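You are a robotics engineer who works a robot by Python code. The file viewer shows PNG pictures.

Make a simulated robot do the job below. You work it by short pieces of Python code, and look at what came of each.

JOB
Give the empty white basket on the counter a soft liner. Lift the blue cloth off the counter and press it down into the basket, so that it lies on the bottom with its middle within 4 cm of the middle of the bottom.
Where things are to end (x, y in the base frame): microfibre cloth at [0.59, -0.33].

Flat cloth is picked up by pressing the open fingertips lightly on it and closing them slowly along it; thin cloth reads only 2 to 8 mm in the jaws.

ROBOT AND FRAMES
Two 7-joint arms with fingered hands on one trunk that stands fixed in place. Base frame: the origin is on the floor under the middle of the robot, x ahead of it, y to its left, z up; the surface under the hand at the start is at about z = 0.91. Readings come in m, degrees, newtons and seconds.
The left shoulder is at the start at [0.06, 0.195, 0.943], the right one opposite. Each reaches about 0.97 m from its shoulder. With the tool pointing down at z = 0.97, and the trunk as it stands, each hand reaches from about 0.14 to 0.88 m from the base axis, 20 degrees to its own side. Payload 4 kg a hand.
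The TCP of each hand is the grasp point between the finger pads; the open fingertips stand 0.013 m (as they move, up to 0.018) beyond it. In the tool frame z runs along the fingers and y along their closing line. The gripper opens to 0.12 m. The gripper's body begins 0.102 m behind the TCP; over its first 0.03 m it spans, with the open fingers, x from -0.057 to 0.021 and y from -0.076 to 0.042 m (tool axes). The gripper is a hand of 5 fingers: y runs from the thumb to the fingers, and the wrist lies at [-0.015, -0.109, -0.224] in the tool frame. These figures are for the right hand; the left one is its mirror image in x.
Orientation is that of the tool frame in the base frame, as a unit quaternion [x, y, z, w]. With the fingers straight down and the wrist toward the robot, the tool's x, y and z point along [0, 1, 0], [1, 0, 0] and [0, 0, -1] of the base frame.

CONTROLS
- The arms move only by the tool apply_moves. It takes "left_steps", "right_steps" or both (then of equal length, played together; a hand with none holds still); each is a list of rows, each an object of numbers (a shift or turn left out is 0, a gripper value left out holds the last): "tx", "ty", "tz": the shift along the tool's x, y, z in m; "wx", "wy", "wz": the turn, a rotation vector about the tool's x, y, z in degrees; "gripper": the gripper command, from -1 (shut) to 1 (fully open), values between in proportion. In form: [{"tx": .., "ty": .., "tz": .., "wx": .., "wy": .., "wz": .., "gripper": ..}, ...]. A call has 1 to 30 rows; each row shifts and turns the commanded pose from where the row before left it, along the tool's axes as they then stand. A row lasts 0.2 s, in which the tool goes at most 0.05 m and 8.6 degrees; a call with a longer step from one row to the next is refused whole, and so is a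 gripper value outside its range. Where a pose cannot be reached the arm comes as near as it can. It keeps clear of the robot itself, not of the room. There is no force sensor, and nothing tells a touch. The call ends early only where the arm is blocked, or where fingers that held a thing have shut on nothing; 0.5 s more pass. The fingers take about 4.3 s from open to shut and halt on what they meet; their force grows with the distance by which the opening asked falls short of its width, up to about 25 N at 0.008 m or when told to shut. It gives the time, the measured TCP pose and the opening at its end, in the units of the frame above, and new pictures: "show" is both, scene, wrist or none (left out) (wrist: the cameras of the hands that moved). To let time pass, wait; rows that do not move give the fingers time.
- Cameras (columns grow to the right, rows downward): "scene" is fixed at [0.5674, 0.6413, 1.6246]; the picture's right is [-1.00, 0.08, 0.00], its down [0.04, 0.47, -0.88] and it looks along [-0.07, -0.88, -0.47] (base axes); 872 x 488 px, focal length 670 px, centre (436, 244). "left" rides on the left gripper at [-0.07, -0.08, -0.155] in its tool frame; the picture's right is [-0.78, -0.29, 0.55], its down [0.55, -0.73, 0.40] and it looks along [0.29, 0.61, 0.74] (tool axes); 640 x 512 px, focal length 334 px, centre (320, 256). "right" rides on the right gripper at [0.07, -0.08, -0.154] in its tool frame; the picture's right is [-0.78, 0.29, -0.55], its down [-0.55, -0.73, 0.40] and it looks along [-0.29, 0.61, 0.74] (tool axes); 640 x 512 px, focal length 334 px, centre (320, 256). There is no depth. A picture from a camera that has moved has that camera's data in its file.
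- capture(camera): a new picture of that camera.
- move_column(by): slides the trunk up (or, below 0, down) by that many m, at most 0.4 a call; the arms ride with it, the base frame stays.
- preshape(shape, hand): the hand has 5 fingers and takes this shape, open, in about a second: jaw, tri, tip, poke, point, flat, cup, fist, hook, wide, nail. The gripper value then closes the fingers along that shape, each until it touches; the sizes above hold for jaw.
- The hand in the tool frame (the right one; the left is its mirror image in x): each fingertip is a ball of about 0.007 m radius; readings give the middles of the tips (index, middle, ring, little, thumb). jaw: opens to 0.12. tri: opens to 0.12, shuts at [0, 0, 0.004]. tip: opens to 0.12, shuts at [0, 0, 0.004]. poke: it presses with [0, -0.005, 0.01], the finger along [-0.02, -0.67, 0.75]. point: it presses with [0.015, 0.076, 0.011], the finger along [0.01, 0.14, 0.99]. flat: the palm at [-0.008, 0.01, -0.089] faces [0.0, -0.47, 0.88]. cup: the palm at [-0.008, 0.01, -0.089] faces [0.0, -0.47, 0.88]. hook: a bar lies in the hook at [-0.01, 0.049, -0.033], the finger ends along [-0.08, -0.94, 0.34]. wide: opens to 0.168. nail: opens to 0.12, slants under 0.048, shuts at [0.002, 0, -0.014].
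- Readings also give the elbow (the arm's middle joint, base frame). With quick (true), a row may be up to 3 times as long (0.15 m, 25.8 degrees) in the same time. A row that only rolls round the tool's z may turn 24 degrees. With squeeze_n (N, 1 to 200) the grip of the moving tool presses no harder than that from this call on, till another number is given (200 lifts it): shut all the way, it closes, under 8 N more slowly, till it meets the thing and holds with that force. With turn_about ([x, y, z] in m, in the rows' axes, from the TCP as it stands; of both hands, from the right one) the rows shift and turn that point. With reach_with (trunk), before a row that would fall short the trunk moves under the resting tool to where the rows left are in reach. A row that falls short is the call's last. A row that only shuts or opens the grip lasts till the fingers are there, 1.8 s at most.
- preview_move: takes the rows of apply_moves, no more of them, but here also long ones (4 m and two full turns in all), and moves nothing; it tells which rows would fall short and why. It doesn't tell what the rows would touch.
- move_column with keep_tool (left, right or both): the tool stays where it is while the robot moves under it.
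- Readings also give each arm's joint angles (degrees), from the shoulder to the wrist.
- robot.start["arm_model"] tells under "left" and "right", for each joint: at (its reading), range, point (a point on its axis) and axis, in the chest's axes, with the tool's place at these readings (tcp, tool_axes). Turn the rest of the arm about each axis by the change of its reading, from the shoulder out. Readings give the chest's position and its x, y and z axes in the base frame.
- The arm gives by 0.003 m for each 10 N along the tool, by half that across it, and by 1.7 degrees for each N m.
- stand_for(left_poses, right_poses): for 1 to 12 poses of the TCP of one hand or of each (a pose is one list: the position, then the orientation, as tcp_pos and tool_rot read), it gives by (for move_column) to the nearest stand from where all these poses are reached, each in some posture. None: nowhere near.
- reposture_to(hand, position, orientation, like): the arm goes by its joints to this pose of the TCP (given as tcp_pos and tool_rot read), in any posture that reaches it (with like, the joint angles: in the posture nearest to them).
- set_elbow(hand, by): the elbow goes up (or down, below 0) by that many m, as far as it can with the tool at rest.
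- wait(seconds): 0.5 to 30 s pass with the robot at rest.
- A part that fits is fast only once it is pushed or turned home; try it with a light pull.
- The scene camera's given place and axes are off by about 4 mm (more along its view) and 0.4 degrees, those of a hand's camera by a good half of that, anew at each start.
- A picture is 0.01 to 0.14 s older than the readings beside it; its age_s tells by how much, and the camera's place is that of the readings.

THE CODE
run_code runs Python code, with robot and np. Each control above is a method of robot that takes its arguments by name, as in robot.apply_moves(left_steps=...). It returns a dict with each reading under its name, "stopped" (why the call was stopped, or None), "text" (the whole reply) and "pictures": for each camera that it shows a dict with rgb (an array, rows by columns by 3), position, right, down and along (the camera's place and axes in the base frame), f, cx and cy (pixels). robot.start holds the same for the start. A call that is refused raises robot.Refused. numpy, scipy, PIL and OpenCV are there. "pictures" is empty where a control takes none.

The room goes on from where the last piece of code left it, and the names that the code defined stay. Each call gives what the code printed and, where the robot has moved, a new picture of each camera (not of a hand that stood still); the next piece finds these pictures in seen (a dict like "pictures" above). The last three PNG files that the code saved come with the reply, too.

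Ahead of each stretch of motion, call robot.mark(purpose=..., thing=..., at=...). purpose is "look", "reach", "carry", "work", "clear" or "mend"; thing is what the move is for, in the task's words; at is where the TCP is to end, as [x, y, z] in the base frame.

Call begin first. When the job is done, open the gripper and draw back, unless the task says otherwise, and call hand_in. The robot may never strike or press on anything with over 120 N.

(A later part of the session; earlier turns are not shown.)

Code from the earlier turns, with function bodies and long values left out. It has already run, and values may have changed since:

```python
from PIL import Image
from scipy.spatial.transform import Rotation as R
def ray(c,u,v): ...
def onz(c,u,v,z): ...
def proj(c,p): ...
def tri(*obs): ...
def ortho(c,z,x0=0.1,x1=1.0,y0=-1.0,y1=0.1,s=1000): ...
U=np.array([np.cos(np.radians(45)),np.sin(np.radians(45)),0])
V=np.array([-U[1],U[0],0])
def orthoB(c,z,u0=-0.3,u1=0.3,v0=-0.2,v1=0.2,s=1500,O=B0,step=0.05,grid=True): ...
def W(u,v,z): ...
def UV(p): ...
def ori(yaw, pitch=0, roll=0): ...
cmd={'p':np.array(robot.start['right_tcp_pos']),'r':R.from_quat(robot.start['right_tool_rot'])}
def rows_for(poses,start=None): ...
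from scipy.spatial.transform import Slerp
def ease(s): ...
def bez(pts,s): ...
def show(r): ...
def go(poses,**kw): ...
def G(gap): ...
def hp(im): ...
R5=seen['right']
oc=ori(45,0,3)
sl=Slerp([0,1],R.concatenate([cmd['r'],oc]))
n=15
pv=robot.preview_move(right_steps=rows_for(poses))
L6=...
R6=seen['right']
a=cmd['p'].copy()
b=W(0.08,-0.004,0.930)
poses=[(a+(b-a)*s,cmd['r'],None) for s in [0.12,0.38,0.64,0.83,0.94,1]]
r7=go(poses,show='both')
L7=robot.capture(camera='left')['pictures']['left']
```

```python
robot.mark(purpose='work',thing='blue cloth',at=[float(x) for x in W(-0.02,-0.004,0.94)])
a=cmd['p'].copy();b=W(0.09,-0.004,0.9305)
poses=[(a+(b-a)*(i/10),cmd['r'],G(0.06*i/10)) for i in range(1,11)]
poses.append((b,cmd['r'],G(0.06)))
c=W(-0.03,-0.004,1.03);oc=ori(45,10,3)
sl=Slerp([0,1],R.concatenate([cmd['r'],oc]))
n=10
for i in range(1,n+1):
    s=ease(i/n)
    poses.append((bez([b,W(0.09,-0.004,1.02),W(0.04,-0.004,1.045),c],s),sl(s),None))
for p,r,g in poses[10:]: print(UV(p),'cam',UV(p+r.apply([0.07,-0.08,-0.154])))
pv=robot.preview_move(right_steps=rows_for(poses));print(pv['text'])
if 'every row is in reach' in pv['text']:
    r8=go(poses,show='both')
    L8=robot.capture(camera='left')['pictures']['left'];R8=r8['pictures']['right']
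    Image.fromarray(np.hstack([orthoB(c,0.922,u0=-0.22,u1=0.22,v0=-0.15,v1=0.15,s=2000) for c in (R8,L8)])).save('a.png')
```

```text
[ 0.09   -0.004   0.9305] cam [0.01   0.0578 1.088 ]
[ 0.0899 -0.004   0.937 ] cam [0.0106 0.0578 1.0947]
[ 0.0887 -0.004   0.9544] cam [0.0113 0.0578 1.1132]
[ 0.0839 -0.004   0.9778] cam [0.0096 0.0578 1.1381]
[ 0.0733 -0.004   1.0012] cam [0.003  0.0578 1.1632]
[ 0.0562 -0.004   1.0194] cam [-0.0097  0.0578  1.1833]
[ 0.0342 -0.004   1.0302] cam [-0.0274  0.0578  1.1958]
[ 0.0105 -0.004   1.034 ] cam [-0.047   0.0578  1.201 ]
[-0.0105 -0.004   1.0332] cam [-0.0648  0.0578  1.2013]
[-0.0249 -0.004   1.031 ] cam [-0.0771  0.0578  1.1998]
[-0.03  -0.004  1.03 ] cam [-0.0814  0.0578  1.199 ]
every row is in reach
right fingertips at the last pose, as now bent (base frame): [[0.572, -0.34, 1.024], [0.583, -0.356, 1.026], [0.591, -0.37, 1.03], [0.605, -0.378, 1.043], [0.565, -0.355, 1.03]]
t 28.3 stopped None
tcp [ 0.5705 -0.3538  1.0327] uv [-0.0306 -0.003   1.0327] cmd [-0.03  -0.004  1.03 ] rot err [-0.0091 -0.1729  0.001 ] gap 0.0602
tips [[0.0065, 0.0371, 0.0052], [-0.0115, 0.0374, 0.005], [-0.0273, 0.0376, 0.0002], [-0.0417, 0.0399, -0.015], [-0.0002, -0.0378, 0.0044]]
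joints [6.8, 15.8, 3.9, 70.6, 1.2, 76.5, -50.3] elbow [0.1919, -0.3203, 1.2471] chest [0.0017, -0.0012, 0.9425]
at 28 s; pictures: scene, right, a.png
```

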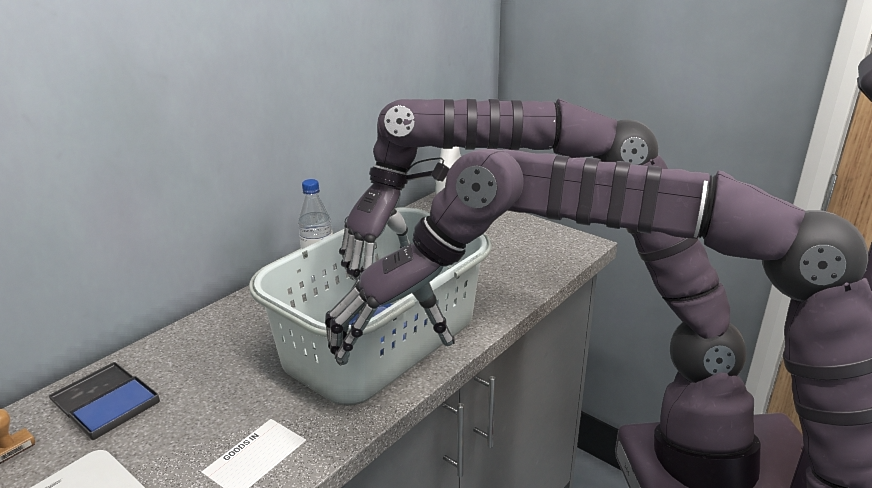

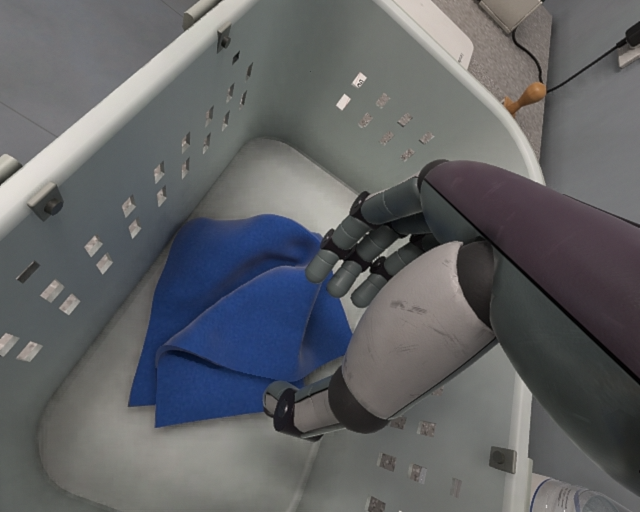

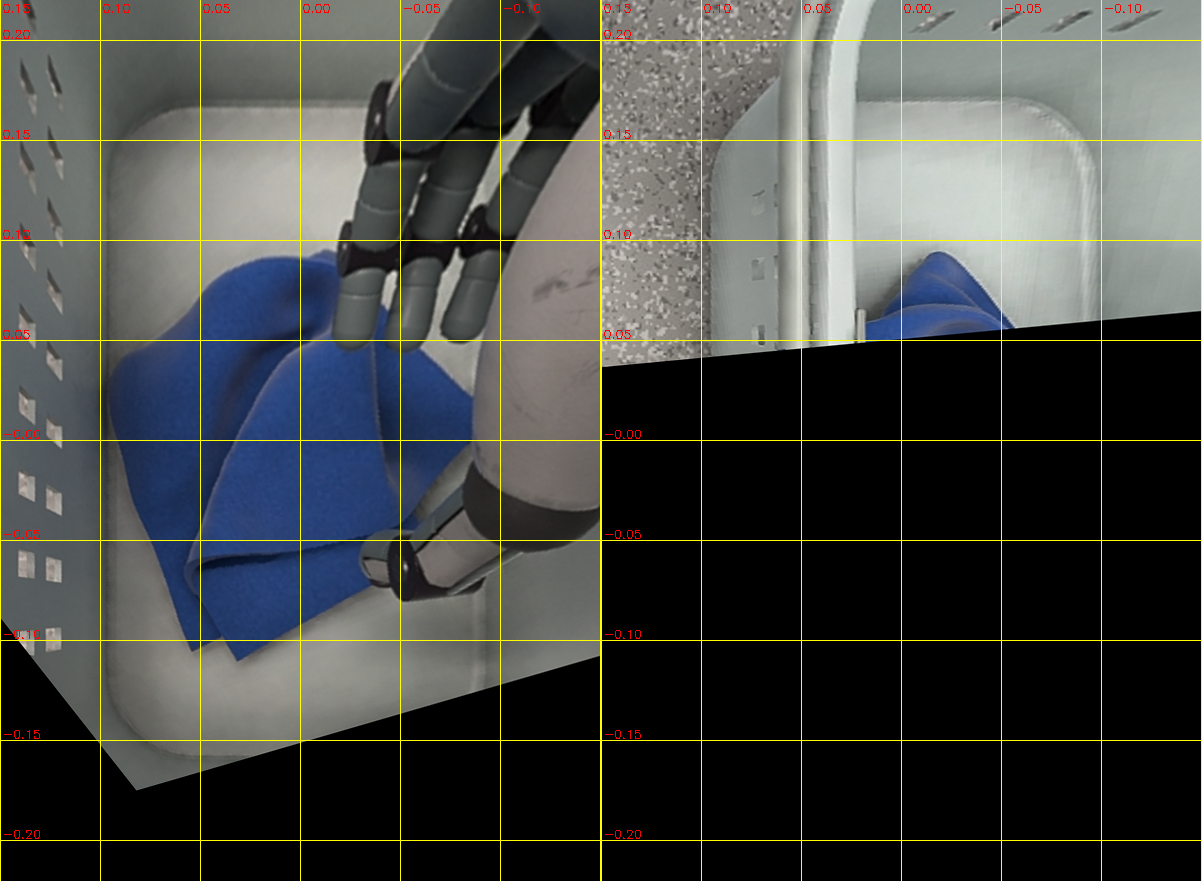

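```python
def avg(cam,n=6):
    ps=[robot.capture(camera=cam)['pictures'][cam] for _ in range(n)]
    c=dict(ps[0]);c['rgb']=np.mean([p['rgb'].astype(np.float32) for p in ps],0).astype(np.uint8);return c
def crop(c,x0,y0,x1,y1,k=4,gain=1.7):
    im=np.clip(c['rgb'][y0:y1,x0:x1].astype(float)*gain,0,255).astype(np.uint8)
    return Image.fromarray(im).resize(((x1-x0)*k,(y1-y0)*k),Image.BICUBIC)
R8=avg('right');L8=avg('left')
crop(R8,100,190,380,450).save('a.png');crop(L8,530,140,640,230,8,1.3).save('b.png')
crop(r7['pictures']['right'],0,230,420,512,3).save('c.png')
```

```text
at 28 s; pictures: a.png, b.png, c.png
```

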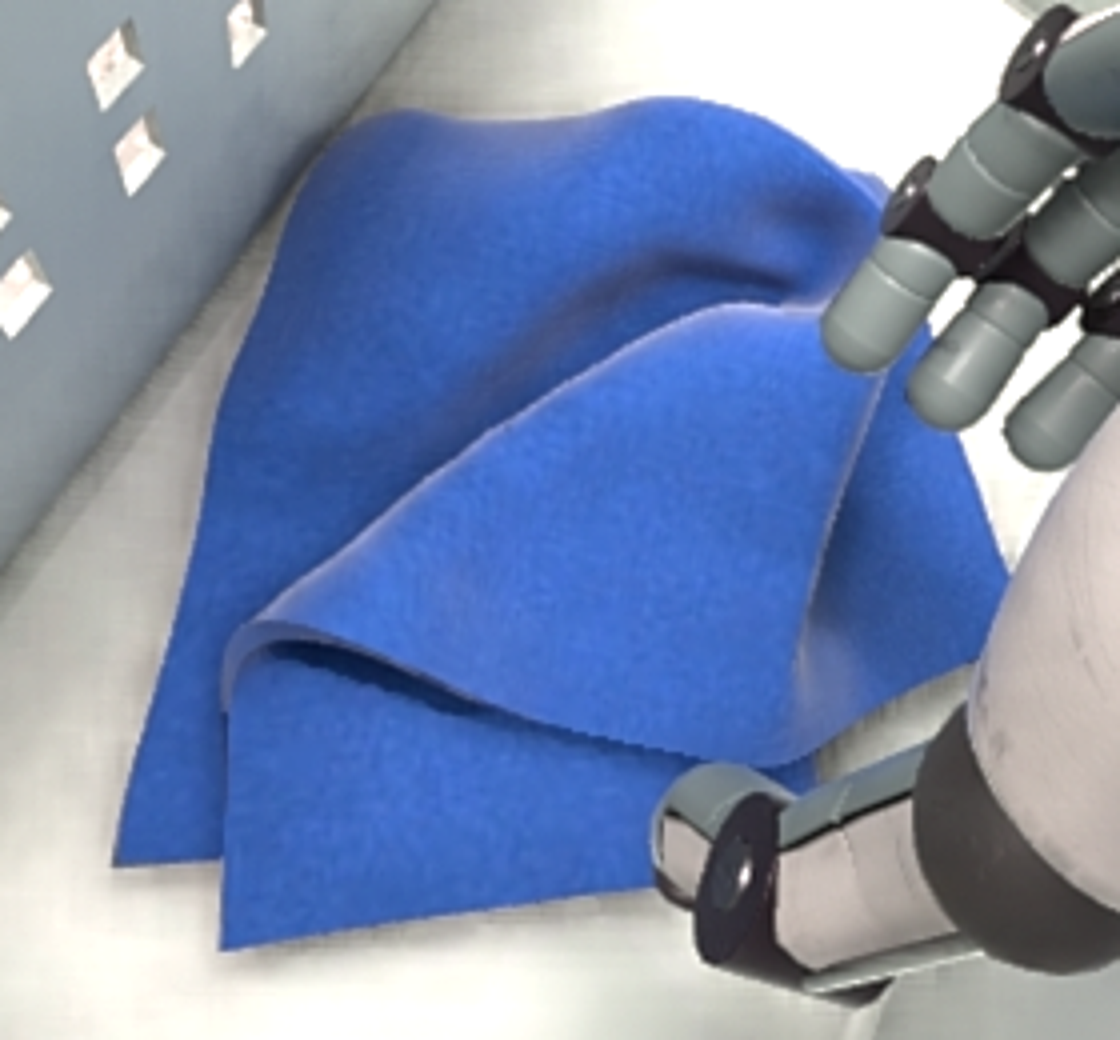

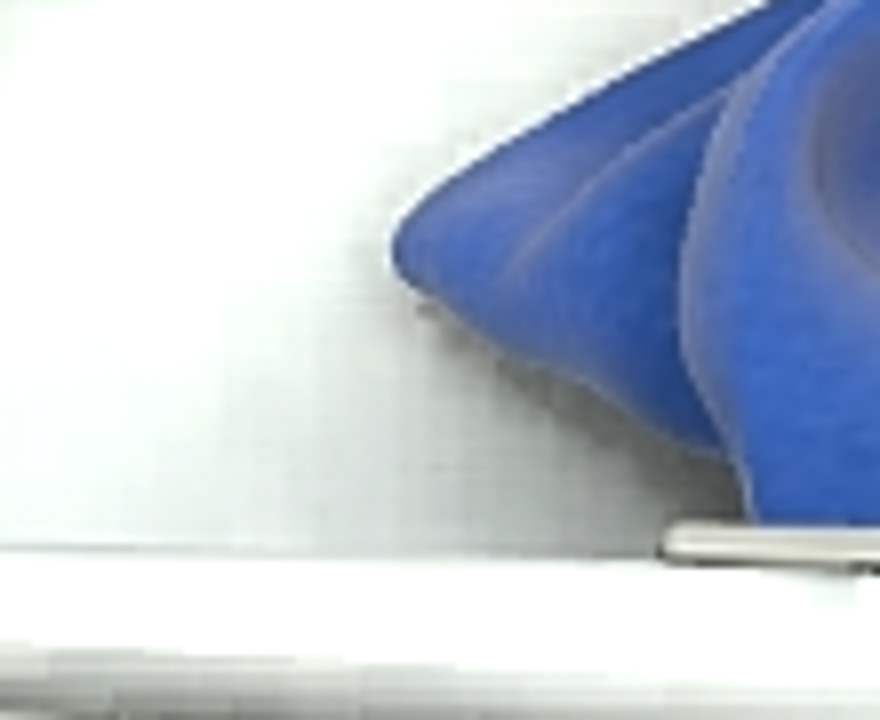

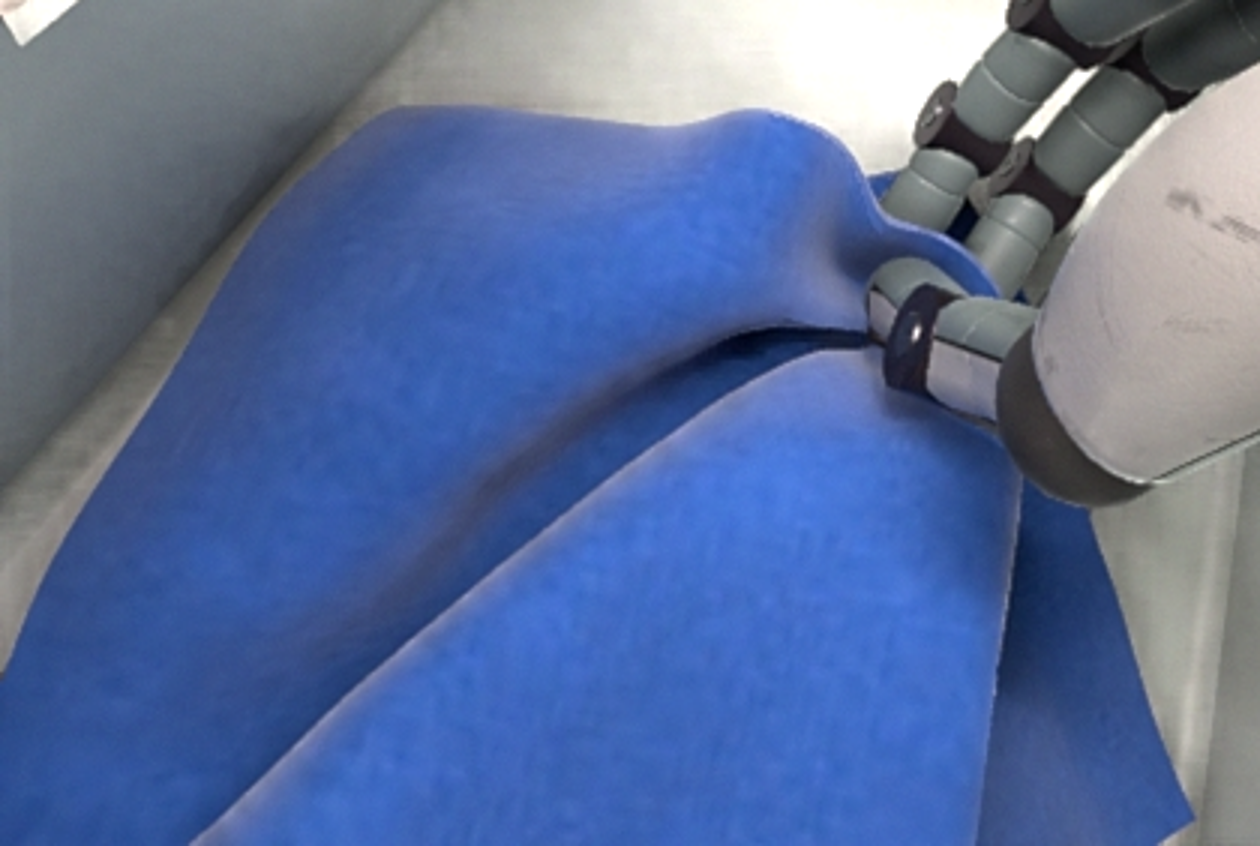

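```python
a=cmd['p'].copy();b=W(0.0,-0.001,0.935);oc=ori(45,0,3)
robot.mark(purpose='work',thing='blue cloth',at=[float(x) for x in b])
sl=Slerp([0,1],R.concatenate([cmd['r'],oc]))
n=8;poses=[]
for i in range(1,n+1):
    s=ease(i/n)
    poses.append((bez([a,W(-0.005,-0.001,0.99),W(0.0,-0.001,0.955),b],s),sl(min(1,s*1.1)),None))
r9=go(poses,show='both')
L9=avg('left');crop(L9,480,100,640,280,5,1.1).save('b.png')
```

```text
t 30.3 stopped None
tcp [ 0.5867 -0.3306  0.9374] uv [-0.0028  0.0019  0.9374] cmd [ 0.    -0.001  0.935] rot err [-0.0299 -0.3821 -0.0784] gap 0.0601
tips [[0.0065, 0.0371, 0.0052], [-0.0109, 0.0367, 0.004], [-0.0273, 0.0376, 0.0002], [-0.0417, 0.0399, -0.015], [-0.0002, -0.0378, 0.0044]]
joints [12.6, 15.7, 4.3, 85.0, 13.0, 57.6, -62.1] elbow [0.1893, -0.3316, 1.2435] chest [0.0014, -0.0011, 0.9426]
at 30 s; pictures: scene, right, b.png
```

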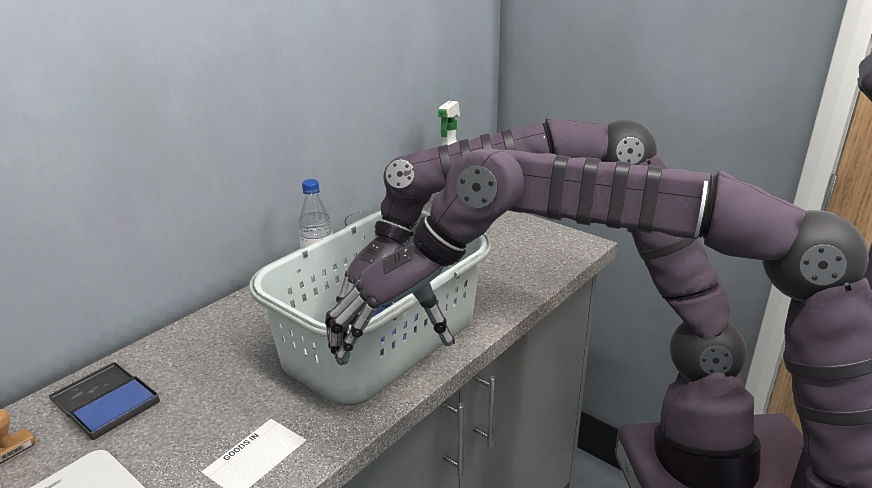

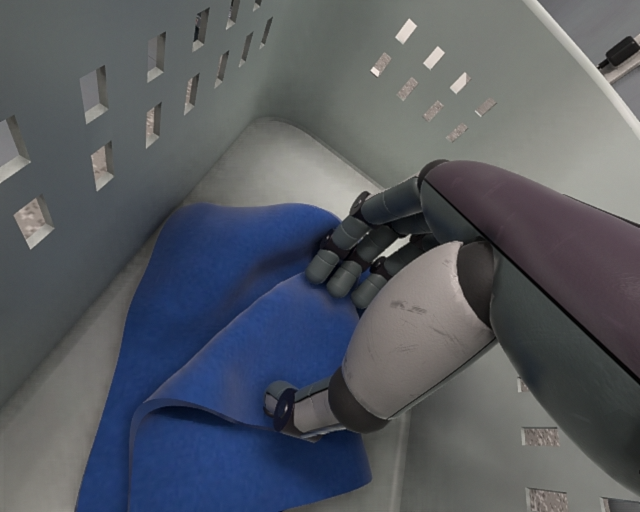

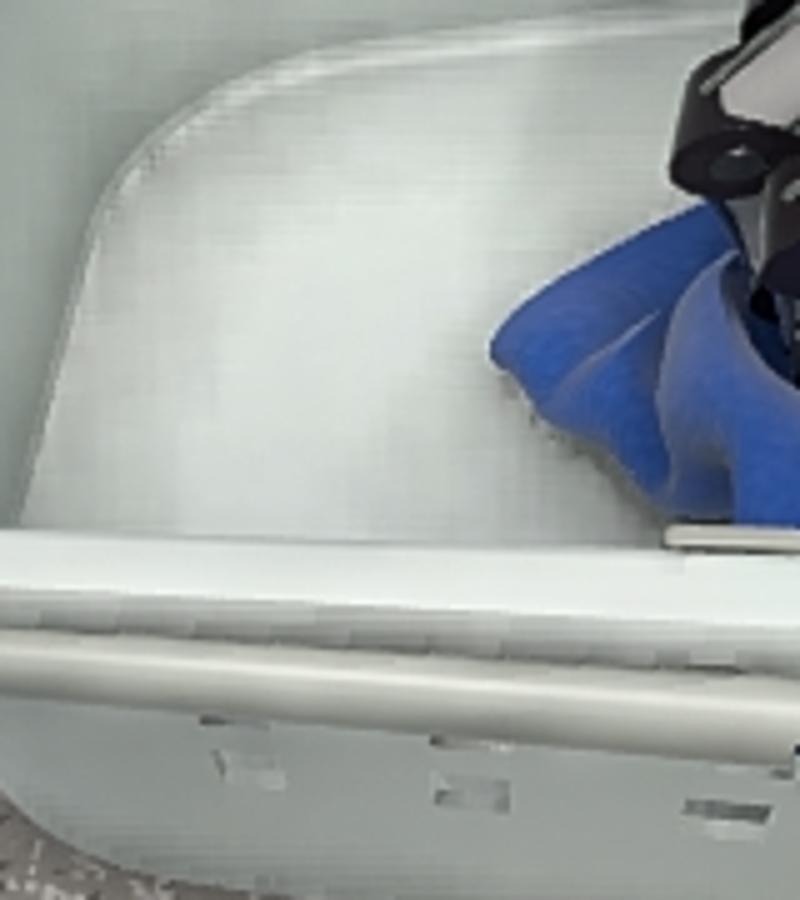

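```python
robot.mark(purpose='work',thing='blue cloth',at=[float(x) for x in W(-0.027,-0.001,0.931)])
poses=[(W(0,-0.001,0.932),cmd['r'],None),(W(-0.001,-0.001,0.931),cmd['r'],None)]
for i in range(1,7): poses.append((W(-0.001-0.027*ease(i/6),-0.001,0.931),cmd['r'],None))
b=poses[-1][0];c=W(0.018,-0.004,0.975);oc=ori(45,12,3)
sl=Slerp([0,1],R.concatenate([cmd['r'],oc]))
n=7
for i in range(1,n+1):
    s=ease(i/n)
    poses.append((bez([b,W(-0.028,-0.001,0.98),W(-0.01,-0.003,0.99),c],s),sl(s),None))
r10=go(poses,show='both')
R10=avg('right');L10=avg('left');crop(L10,480,100,640,280,5,1.1).save('b.png')
Image.fromarray(np.hstack([orthoB(c,0.922,u0=-0.22,u1=0.22,v0=-0.15,v1=0.15,s=2000) for c in (r9['pictures']['right'],R10,L10)])).save('a.png')
```

```text
t 33.7 stopped None
tcp [ 0.6022 -0.3205  0.9768] uv [ 0.0153 -0.0019  0.9768] cmd [ 0.018 -0.004  0.975] rot err [0.1963 0.042  0.0226] gap 0.0586
tips [[0.0065, 0.0371, 0.0052], [-0.0109, 0.0367, 0.0051], [-0.0282, 0.0371, -0.0003], [-0.0417, 0.0399, -0.015], [-0.0002, -0.0378, 0.0044]]
joints [4.5, 21.4, 4.1, 73.4, -1.5, 69.7, -47.1] elbow [0.2244, -0.3137, 1.2347] chest [0.0019, -0.0011, 0.9425]
at 34 s; pictures: scene, right, b.png, a.png
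```

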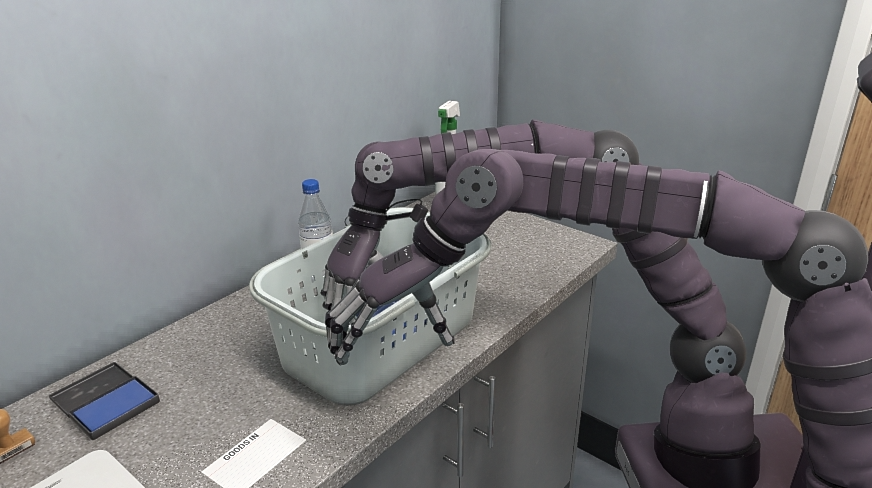

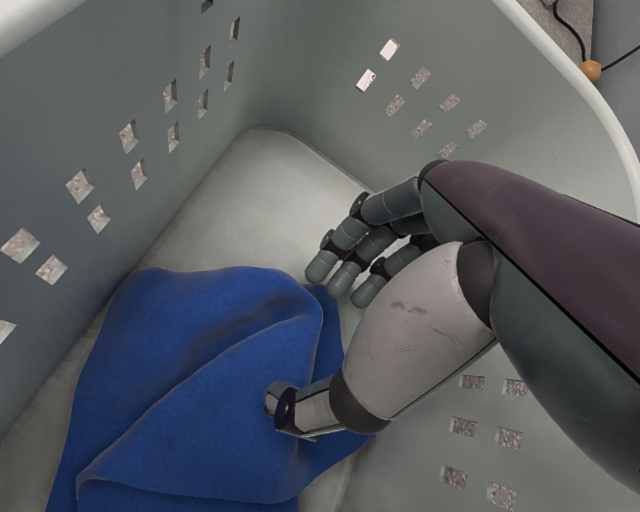

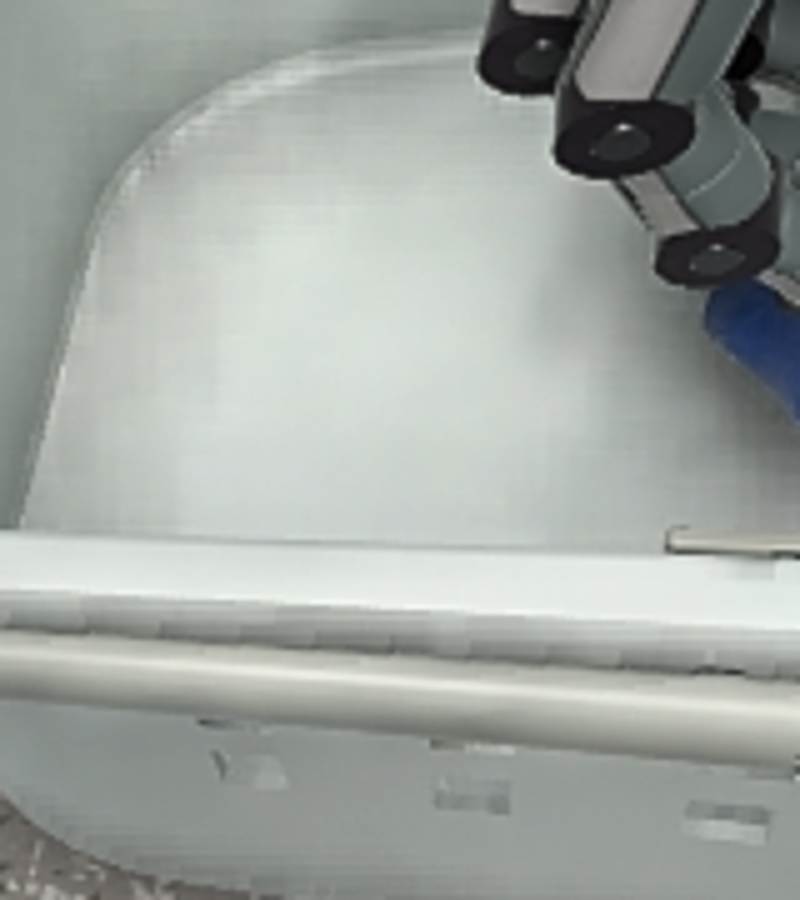

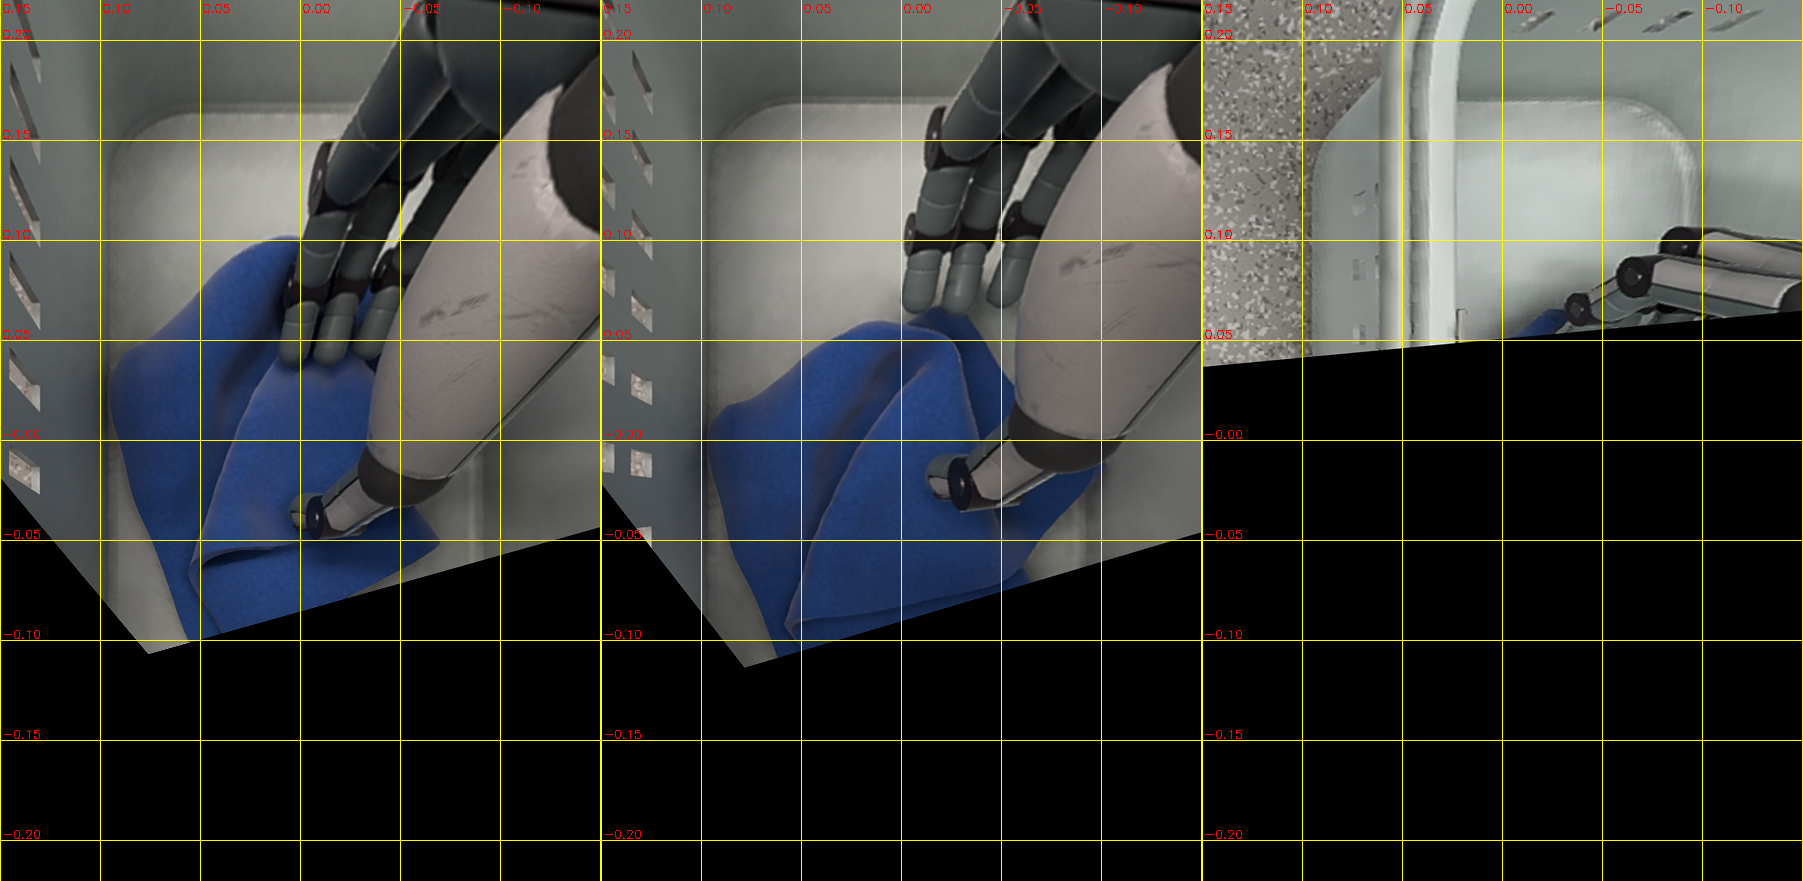

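```python
tp,e=tri((R10,320,284),(L10,622,162));print(UV(tp),e)
off=-0.0027*U+0.002*V+np.array([0,0,0.0023])
def spread_pose(gap,uf,vf,zf,zt):
    y=gap/2+0.0072; tz=np.interp(gap,[0.06,0.12],[0.0044,0.002])
    pitch=np.degrees(np.arcsin(((zt-zf)-(0.0052-tz))/(2*y)))
    o=ori(45,pitch,2)
    tip=np.array([-0.002,y,0.0052])
    return W(uf,vf,zf+0.007)-o.apply(tip)-off,o
b,ob=spread_pose(0.06,0.052,-0.018,0.918,0.9235)
e_,oe=spread_pose(0.116,0.112,-0.016,0.9172,0.9235)
robot.mark(purpose='work',thing='blue cloth',at=[float(x) for x in e_])
a=cmd['p'].copy();sl=Slerp([0,1],R.concatenate([cmd['r'],ob]))
poses=[]
for s in [0.12,0.38,0.64,0.84,0.95,1]:
    p=a+(b-a)*min(1,s*1.5);p[2]=a[2]+(b[2]-a[2])*s
    poses.append((p,sl(min(1,s*1.2)),None))
n=11
for i in range(1,n+1):
    s=i/n;gap=0.06+0.056*s
    p,o=spread_pose(gap,0.052+0.06*s,-0.018+0.002*s,0.918-0.0008*s,0.9235);poses.append((p,o,G(gap)))
for p,r,g in poses: print(UV(p),g,'cam',UV(p+r.apply([0.07,-0.08,-0.154])))
r11=go(poses,show='both')
R11=avg('right');L11=avg('left');crop(L11,480,100,640,280,5,1.1).save('b.png')
Image.fromarray(np.hstack([orthoB(c,0.922,u0=-0.22,u1=0.22,v0=-0.15,v1=0.15,s=2000) for c in (R11,L11)])).save('a.png')
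```

```text
[ 0.0631 -0.0137  0.9349] [array([ 3.9, -1. ]), array([2.2, 2.8])]
[ 0.018  -0.0066  0.9696] None cam [-0.0311  0.0557  1.1391]
[ 0.0179 -0.0121  0.958 ] None cam [-0.0389  0.051   1.1248]
[ 0.0179 -0.0176  0.9464] None cam [-0.0465  0.0464  1.11  ]
[ 0.0179 -0.0182  0.9375] None cam [-0.0521  0.0464  1.0985]
[ 0.0179 -0.0182  0.9325] None cam [-0.0521  0.0464  1.0936]
[ 0.0179 -0.0182  0.9303] None cam [-0.0521  0.0464  1.0914]
[ 0.0208 -0.018   0.9302] 0.08484848484848495 cam [-0.0501  0.0466  1.0909]
[ 0.0237 -0.0178  0.93  ] 0.16969696969696968 cam [-0.048   0.0468  1.0904]
[ 0.0265 -0.0176  0.9299] 0.25454545454545463 cam [-0.0459  0.0469  1.0899]
[ 0.0294 -0.0175  0.9298] 0.33939393939393936 cam [-0.0436  0.0471  1.0895]
[ 0.0323 -0.0173  0.9296] 0.4242424242424243 cam [-0.0413  0.0473  1.0891]
[ 0.0352 -0.0171  0.9295] 0.509090909090909 cam [-0.0389  0.0475  1.0887]
[ 0.0381 -0.0169  0.9293] 0.593939393939394 cam [-0.0365  0.0477  1.0884]
[ 0.041  -0.0167  0.9292] 0.6787878787878787 cam [-0.034   0.0479  1.088 ]
[ 0.0439 -0.0165  0.9291] 0.7636363636363637 cam [-0.0315  0.048   1.0877]
[ 0.0468 -0.0164  0.9289] 0.8484848484848484 cam [-0.029   0.0482  1.0874]
[ 0.0497 -0.0162  0.9288] 0.9333333333333333 cam [-0.0264  0.0484  1.0871]
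t 38.0 stopped None
tcp [ 0.634  -0.307   0.9323] uv [ 0.0474 -0.0148  0.9323] cmd [ 0.0497 -0.0162  0.9288] rot err [-0.2798 -0.1211 -0.106 ] gap 0.1151
tips [[0.0058, 0.0678, 0.0044], [-0.0111, 0.0655, 0.0053], [-0.0281, 0.0652, 0.0007], [-0.0434, 0.0666, -0.017], [0.0018, -0.0623, 0.0033]]
joints [9.9, 22.5, 6.2, 78.2, 8.2, 56.8, -56.4] elbow [0.2292, -0.3248, 1.2251] chest [0.0016, -0.001, 0.9425]
at 38 s; pictures: scene, right, b.png, a.png
```

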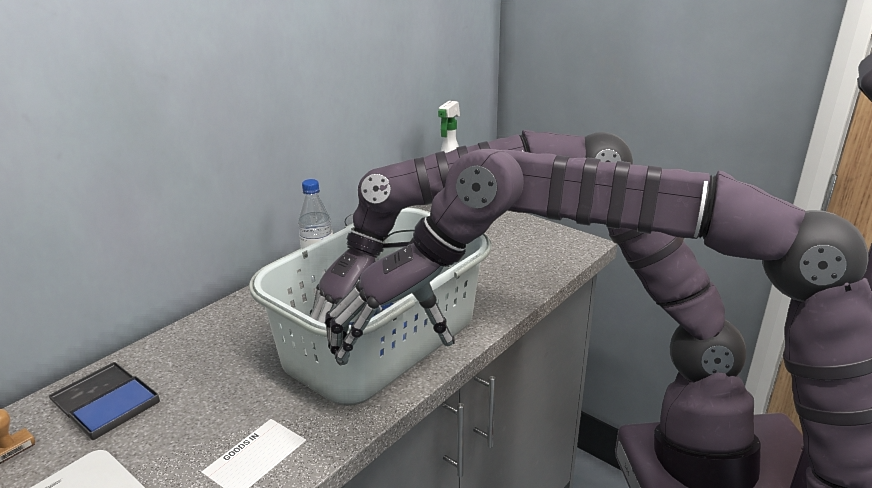

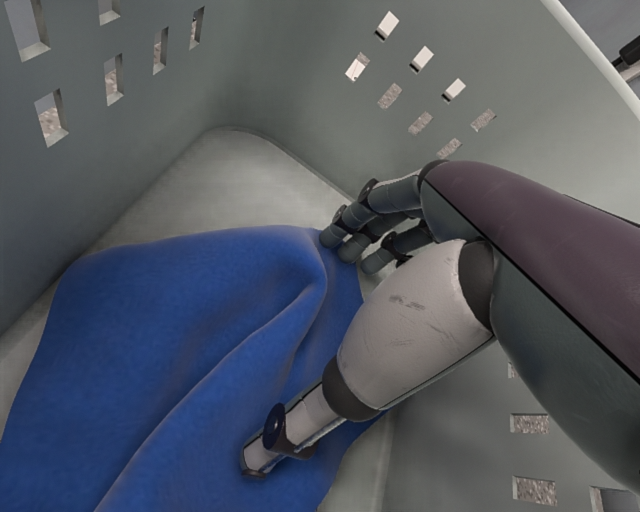

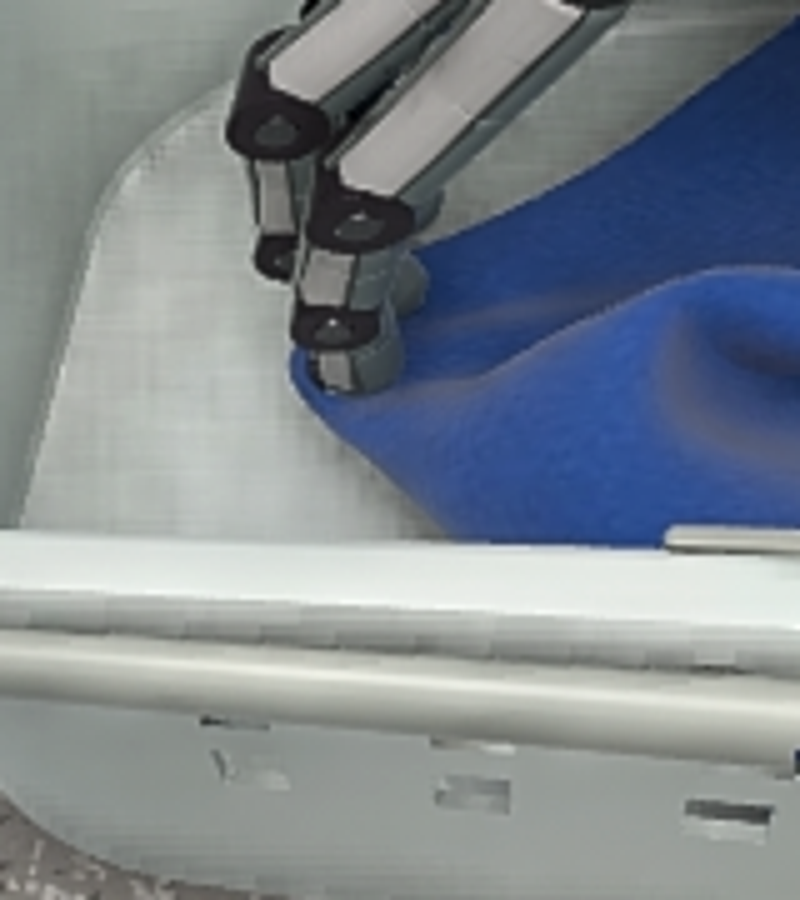

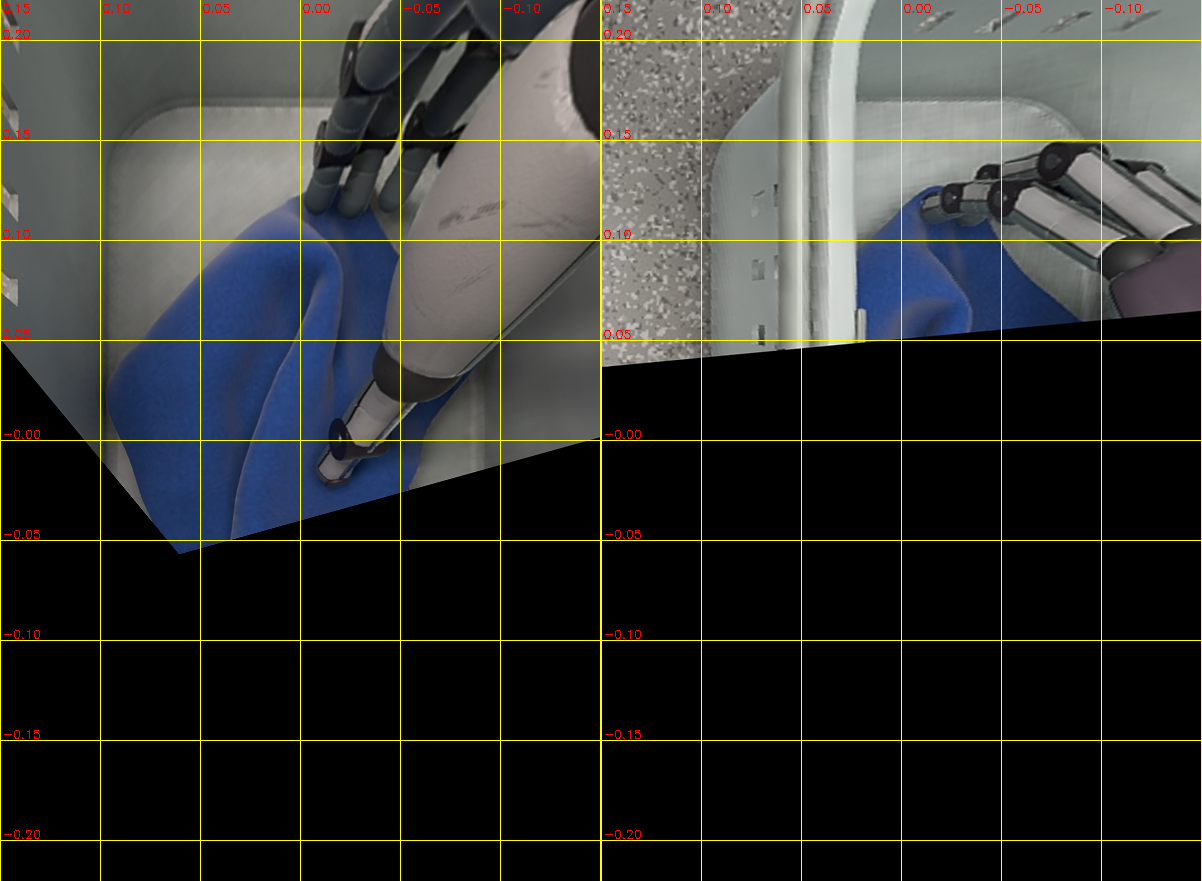

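```python
a=cmd['p'].copy();b=a-0.012*U
robot.mark(purpose='work',thing='blue cloth',at=[float(x) for x in b])
r12=go([(a+(b-a)*ease(i/4),cmd['r'],None) for i in range(1,5)])
c=W(-0.14,-0.02,1.17);oc=ori(12,0,0)
robot.mark(purpose='clear',thing='blue cloth',at=[float(x) for x in c])
sl=Slerp([0,1],R.concatenate([cmd['r'],oc]))
n=16;poses=[]
for i in range(1,n+1):
    s=ease(i/n)
    poses.append((bez([b,b+[0,0,0.12],W(-0.02,-0.015,1.17),c],s),sl(ease((i/n-0.45)/0.55)),1.0 if i>4 else None))
for p,r,g in poses: print(UV(p))
pv=robot.preview_move(right_steps=rows_for(poses));print(pv['text'])
if 'every row is in reach' in pv['text']:
    r13=go(poses,show='both')
    R13=avg('right');L13=avg('left')
    Image.fromarray(np.hstack([orthoB(c,0.921,u0=-0.22,u1=0.22,v0=-0.15,v1=0.15,s=2000) for c in (R13,L13)])).save('a.png')
```

```text
t 39.5 stopped None
tcp [ 0.6265 -0.3144  0.9331] uv [ 0.0368 -0.0148  0.9331] cmd [ 0.0377 -0.0162  0.9288] rot err [-0.2359 -0.0153 -0.1066] gap 0.1061
tips [[0.0062, 0.0652, 0.0051], [-0.0111, 0.0659, 0.0046], [-0.0281, 0.0652, 0.0007], [-0.0434, 0.0666, -0.017], [0.0003, -0.0606, 0.0035]]
joints [10.8, 21.3, 6.1, 79.4, 8.8, 57.0, -57.5] elbow [0.2217, -0.3286, 1.2298] chest [0.0016, -0.001, 0.9425]
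[ 0.0376 -0.0162  0.9323]
[ 0.0374 -0.0162  0.9425]
[ 0.0364 -0.0162  0.9591]
[ 0.0339 -0.0161  0.9812]
[ 0.0291 -0.0161  1.0076]
[ 0.021  -0.0161  1.0367]
[ 0.0093 -0.0161  1.0663]
[-0.0062 -0.0162  1.0944]
[-0.0251 -0.0165  1.1191]
[-0.0466 -0.0169  1.139 ]
[-0.0692 -0.0175  1.1534]
[-0.0913 -0.0182  1.1626]
[-0.111  -0.0189  1.1675]
[-0.1266 -0.0195  1.1695]
[-0.1366 -0.0199  1.17  ]
[-0.14 -0.02  1.17]
every row is in reach
right fingertips at the last pose, as now bent (base frame): [[0.565, -0.423, 1.167], [0.569, -0.44, 1.167], [0.572, -0.456, 1.171], [0.577, -0.47, 1.189], [0.443, -0.455, 1.169]]
t 43.2 stopped None
tcp [ 0.5025 -0.4425  1.1712] uv [-0.1414 -0.0177  1.1712] cmd [-0.14 -0.02  1.17] rot err [ 0.1782 -0.1443  0.1432] gap 0.1114
tips [[0.0067, 0.0669, 0.0039], [-0.0113, 0.0672, 0.0041], [-0.0282, 0.0664, -0.0001], [-0.0432, 0.0691, -0.0183], [0.0003, -0.0668, 0.0006]]
joints [9.4, -0.2, 1.8, 68.4, -4.9, 74.4, -26.4] elbow [0.0957, -0.3212, 1.27] chest [0.0013, -0.0013, 0.9425]
at 43 s; pictures: scene, right, a.png
```

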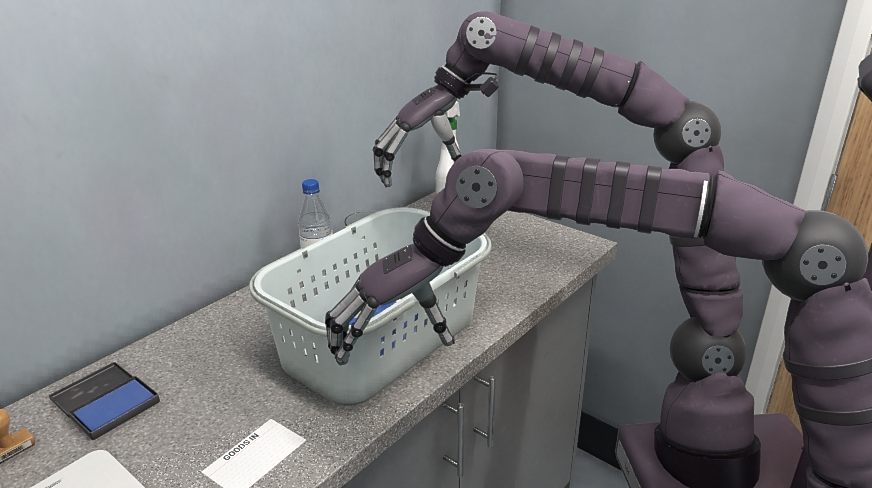

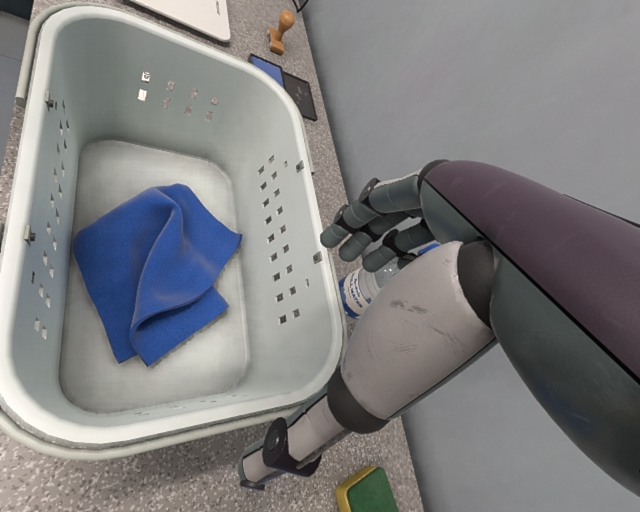

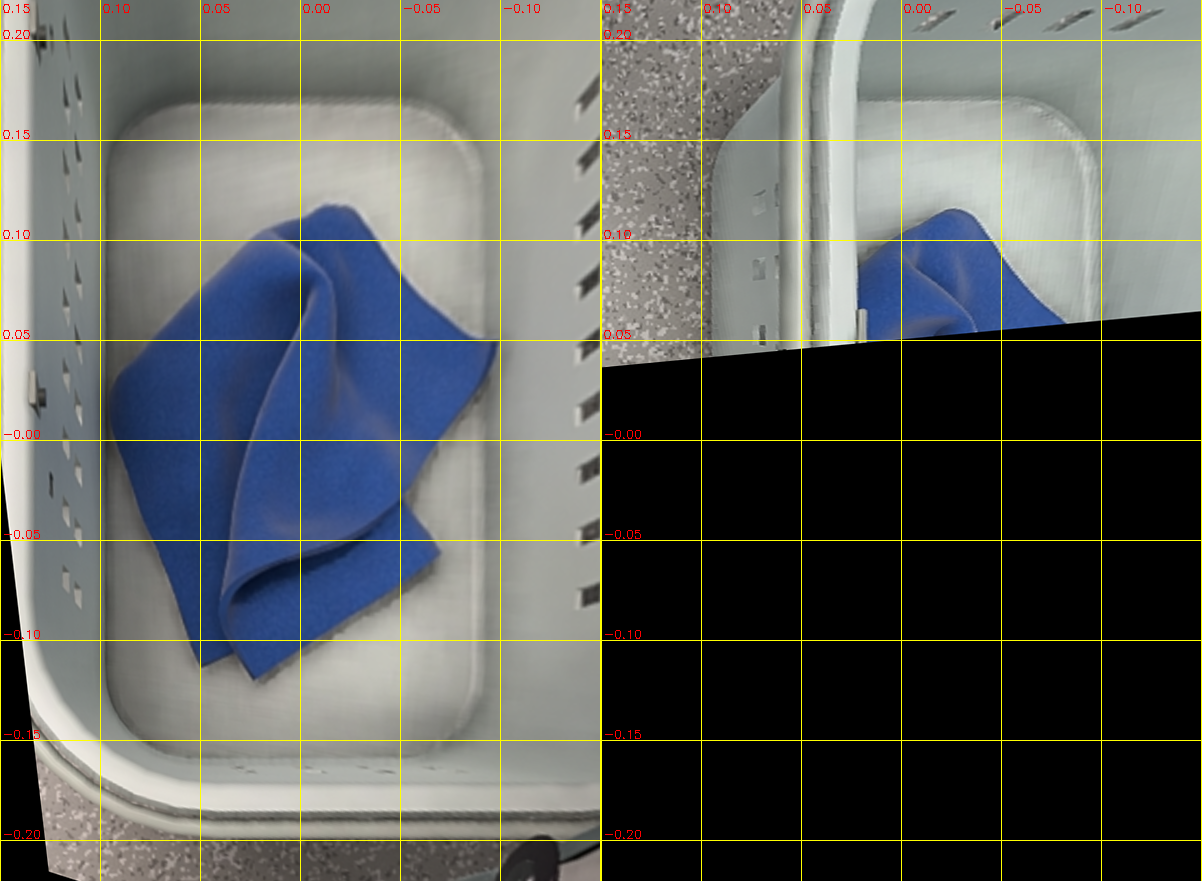

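```python
def measure(c):
    im=orthoB(c,0.921,u0=-0.18,u1=0.18,v0=-0.11,v1=0.11,s=2000,grid=False).astype(int)
    m=(im[...,2]-im[...,0]>25)
    from scipy.ndimage import binary_fill_holes,binary_closing
    m=binary_fill_holes(binary_closing(m,iterations=4))
    r_,c_=np.nonzero(m);u=0.18-r_/2000;v=0.11-c_/2000
    print('area',m.sum()/4e6,'centroid uv',u.mean(),v.mean(),'xy',W(u.mean(),v.mean(),0)[:2],'extent',u.min(),u.max(),v.min(),v.max())
measure(R13)
M=UV(onz(R13,228.5,306,0.919));N=UV(onz(R13,212,286,0.92));d=(N-M)/np.linalg.norm(N-M)
A=UV(onz(R13,119,363,0.917));Bc=UV(onz(R13,147.5,366,0.92))
print('hem middle',M,'corners',A,Bc,np.linalg.norm(A-M),np.linalg.norm(Bc-M),'fabric midpoint',M+0.125*d)
crop(R13,50,160,270,390,5,1.3).save('a.png')
```

```text
area 0.02821375 centroid uv 0.0021042798280979914 0.004253103539940634 xy [ 0.5885 -0.3255] extent -0.119 0.1175 -0.09849999999999999 0.0945
hem middle [-0.0562 -0.0708  0.919 ] corners [-0.1127  0.0487  0.917 ] [-0.1193  0.0229  0.92  ] 0.13219530724577022 0.11297382208970805 fabric midpoint [0.0442 0.0037 0.9228]
at 43 s; pictures: a.png
```

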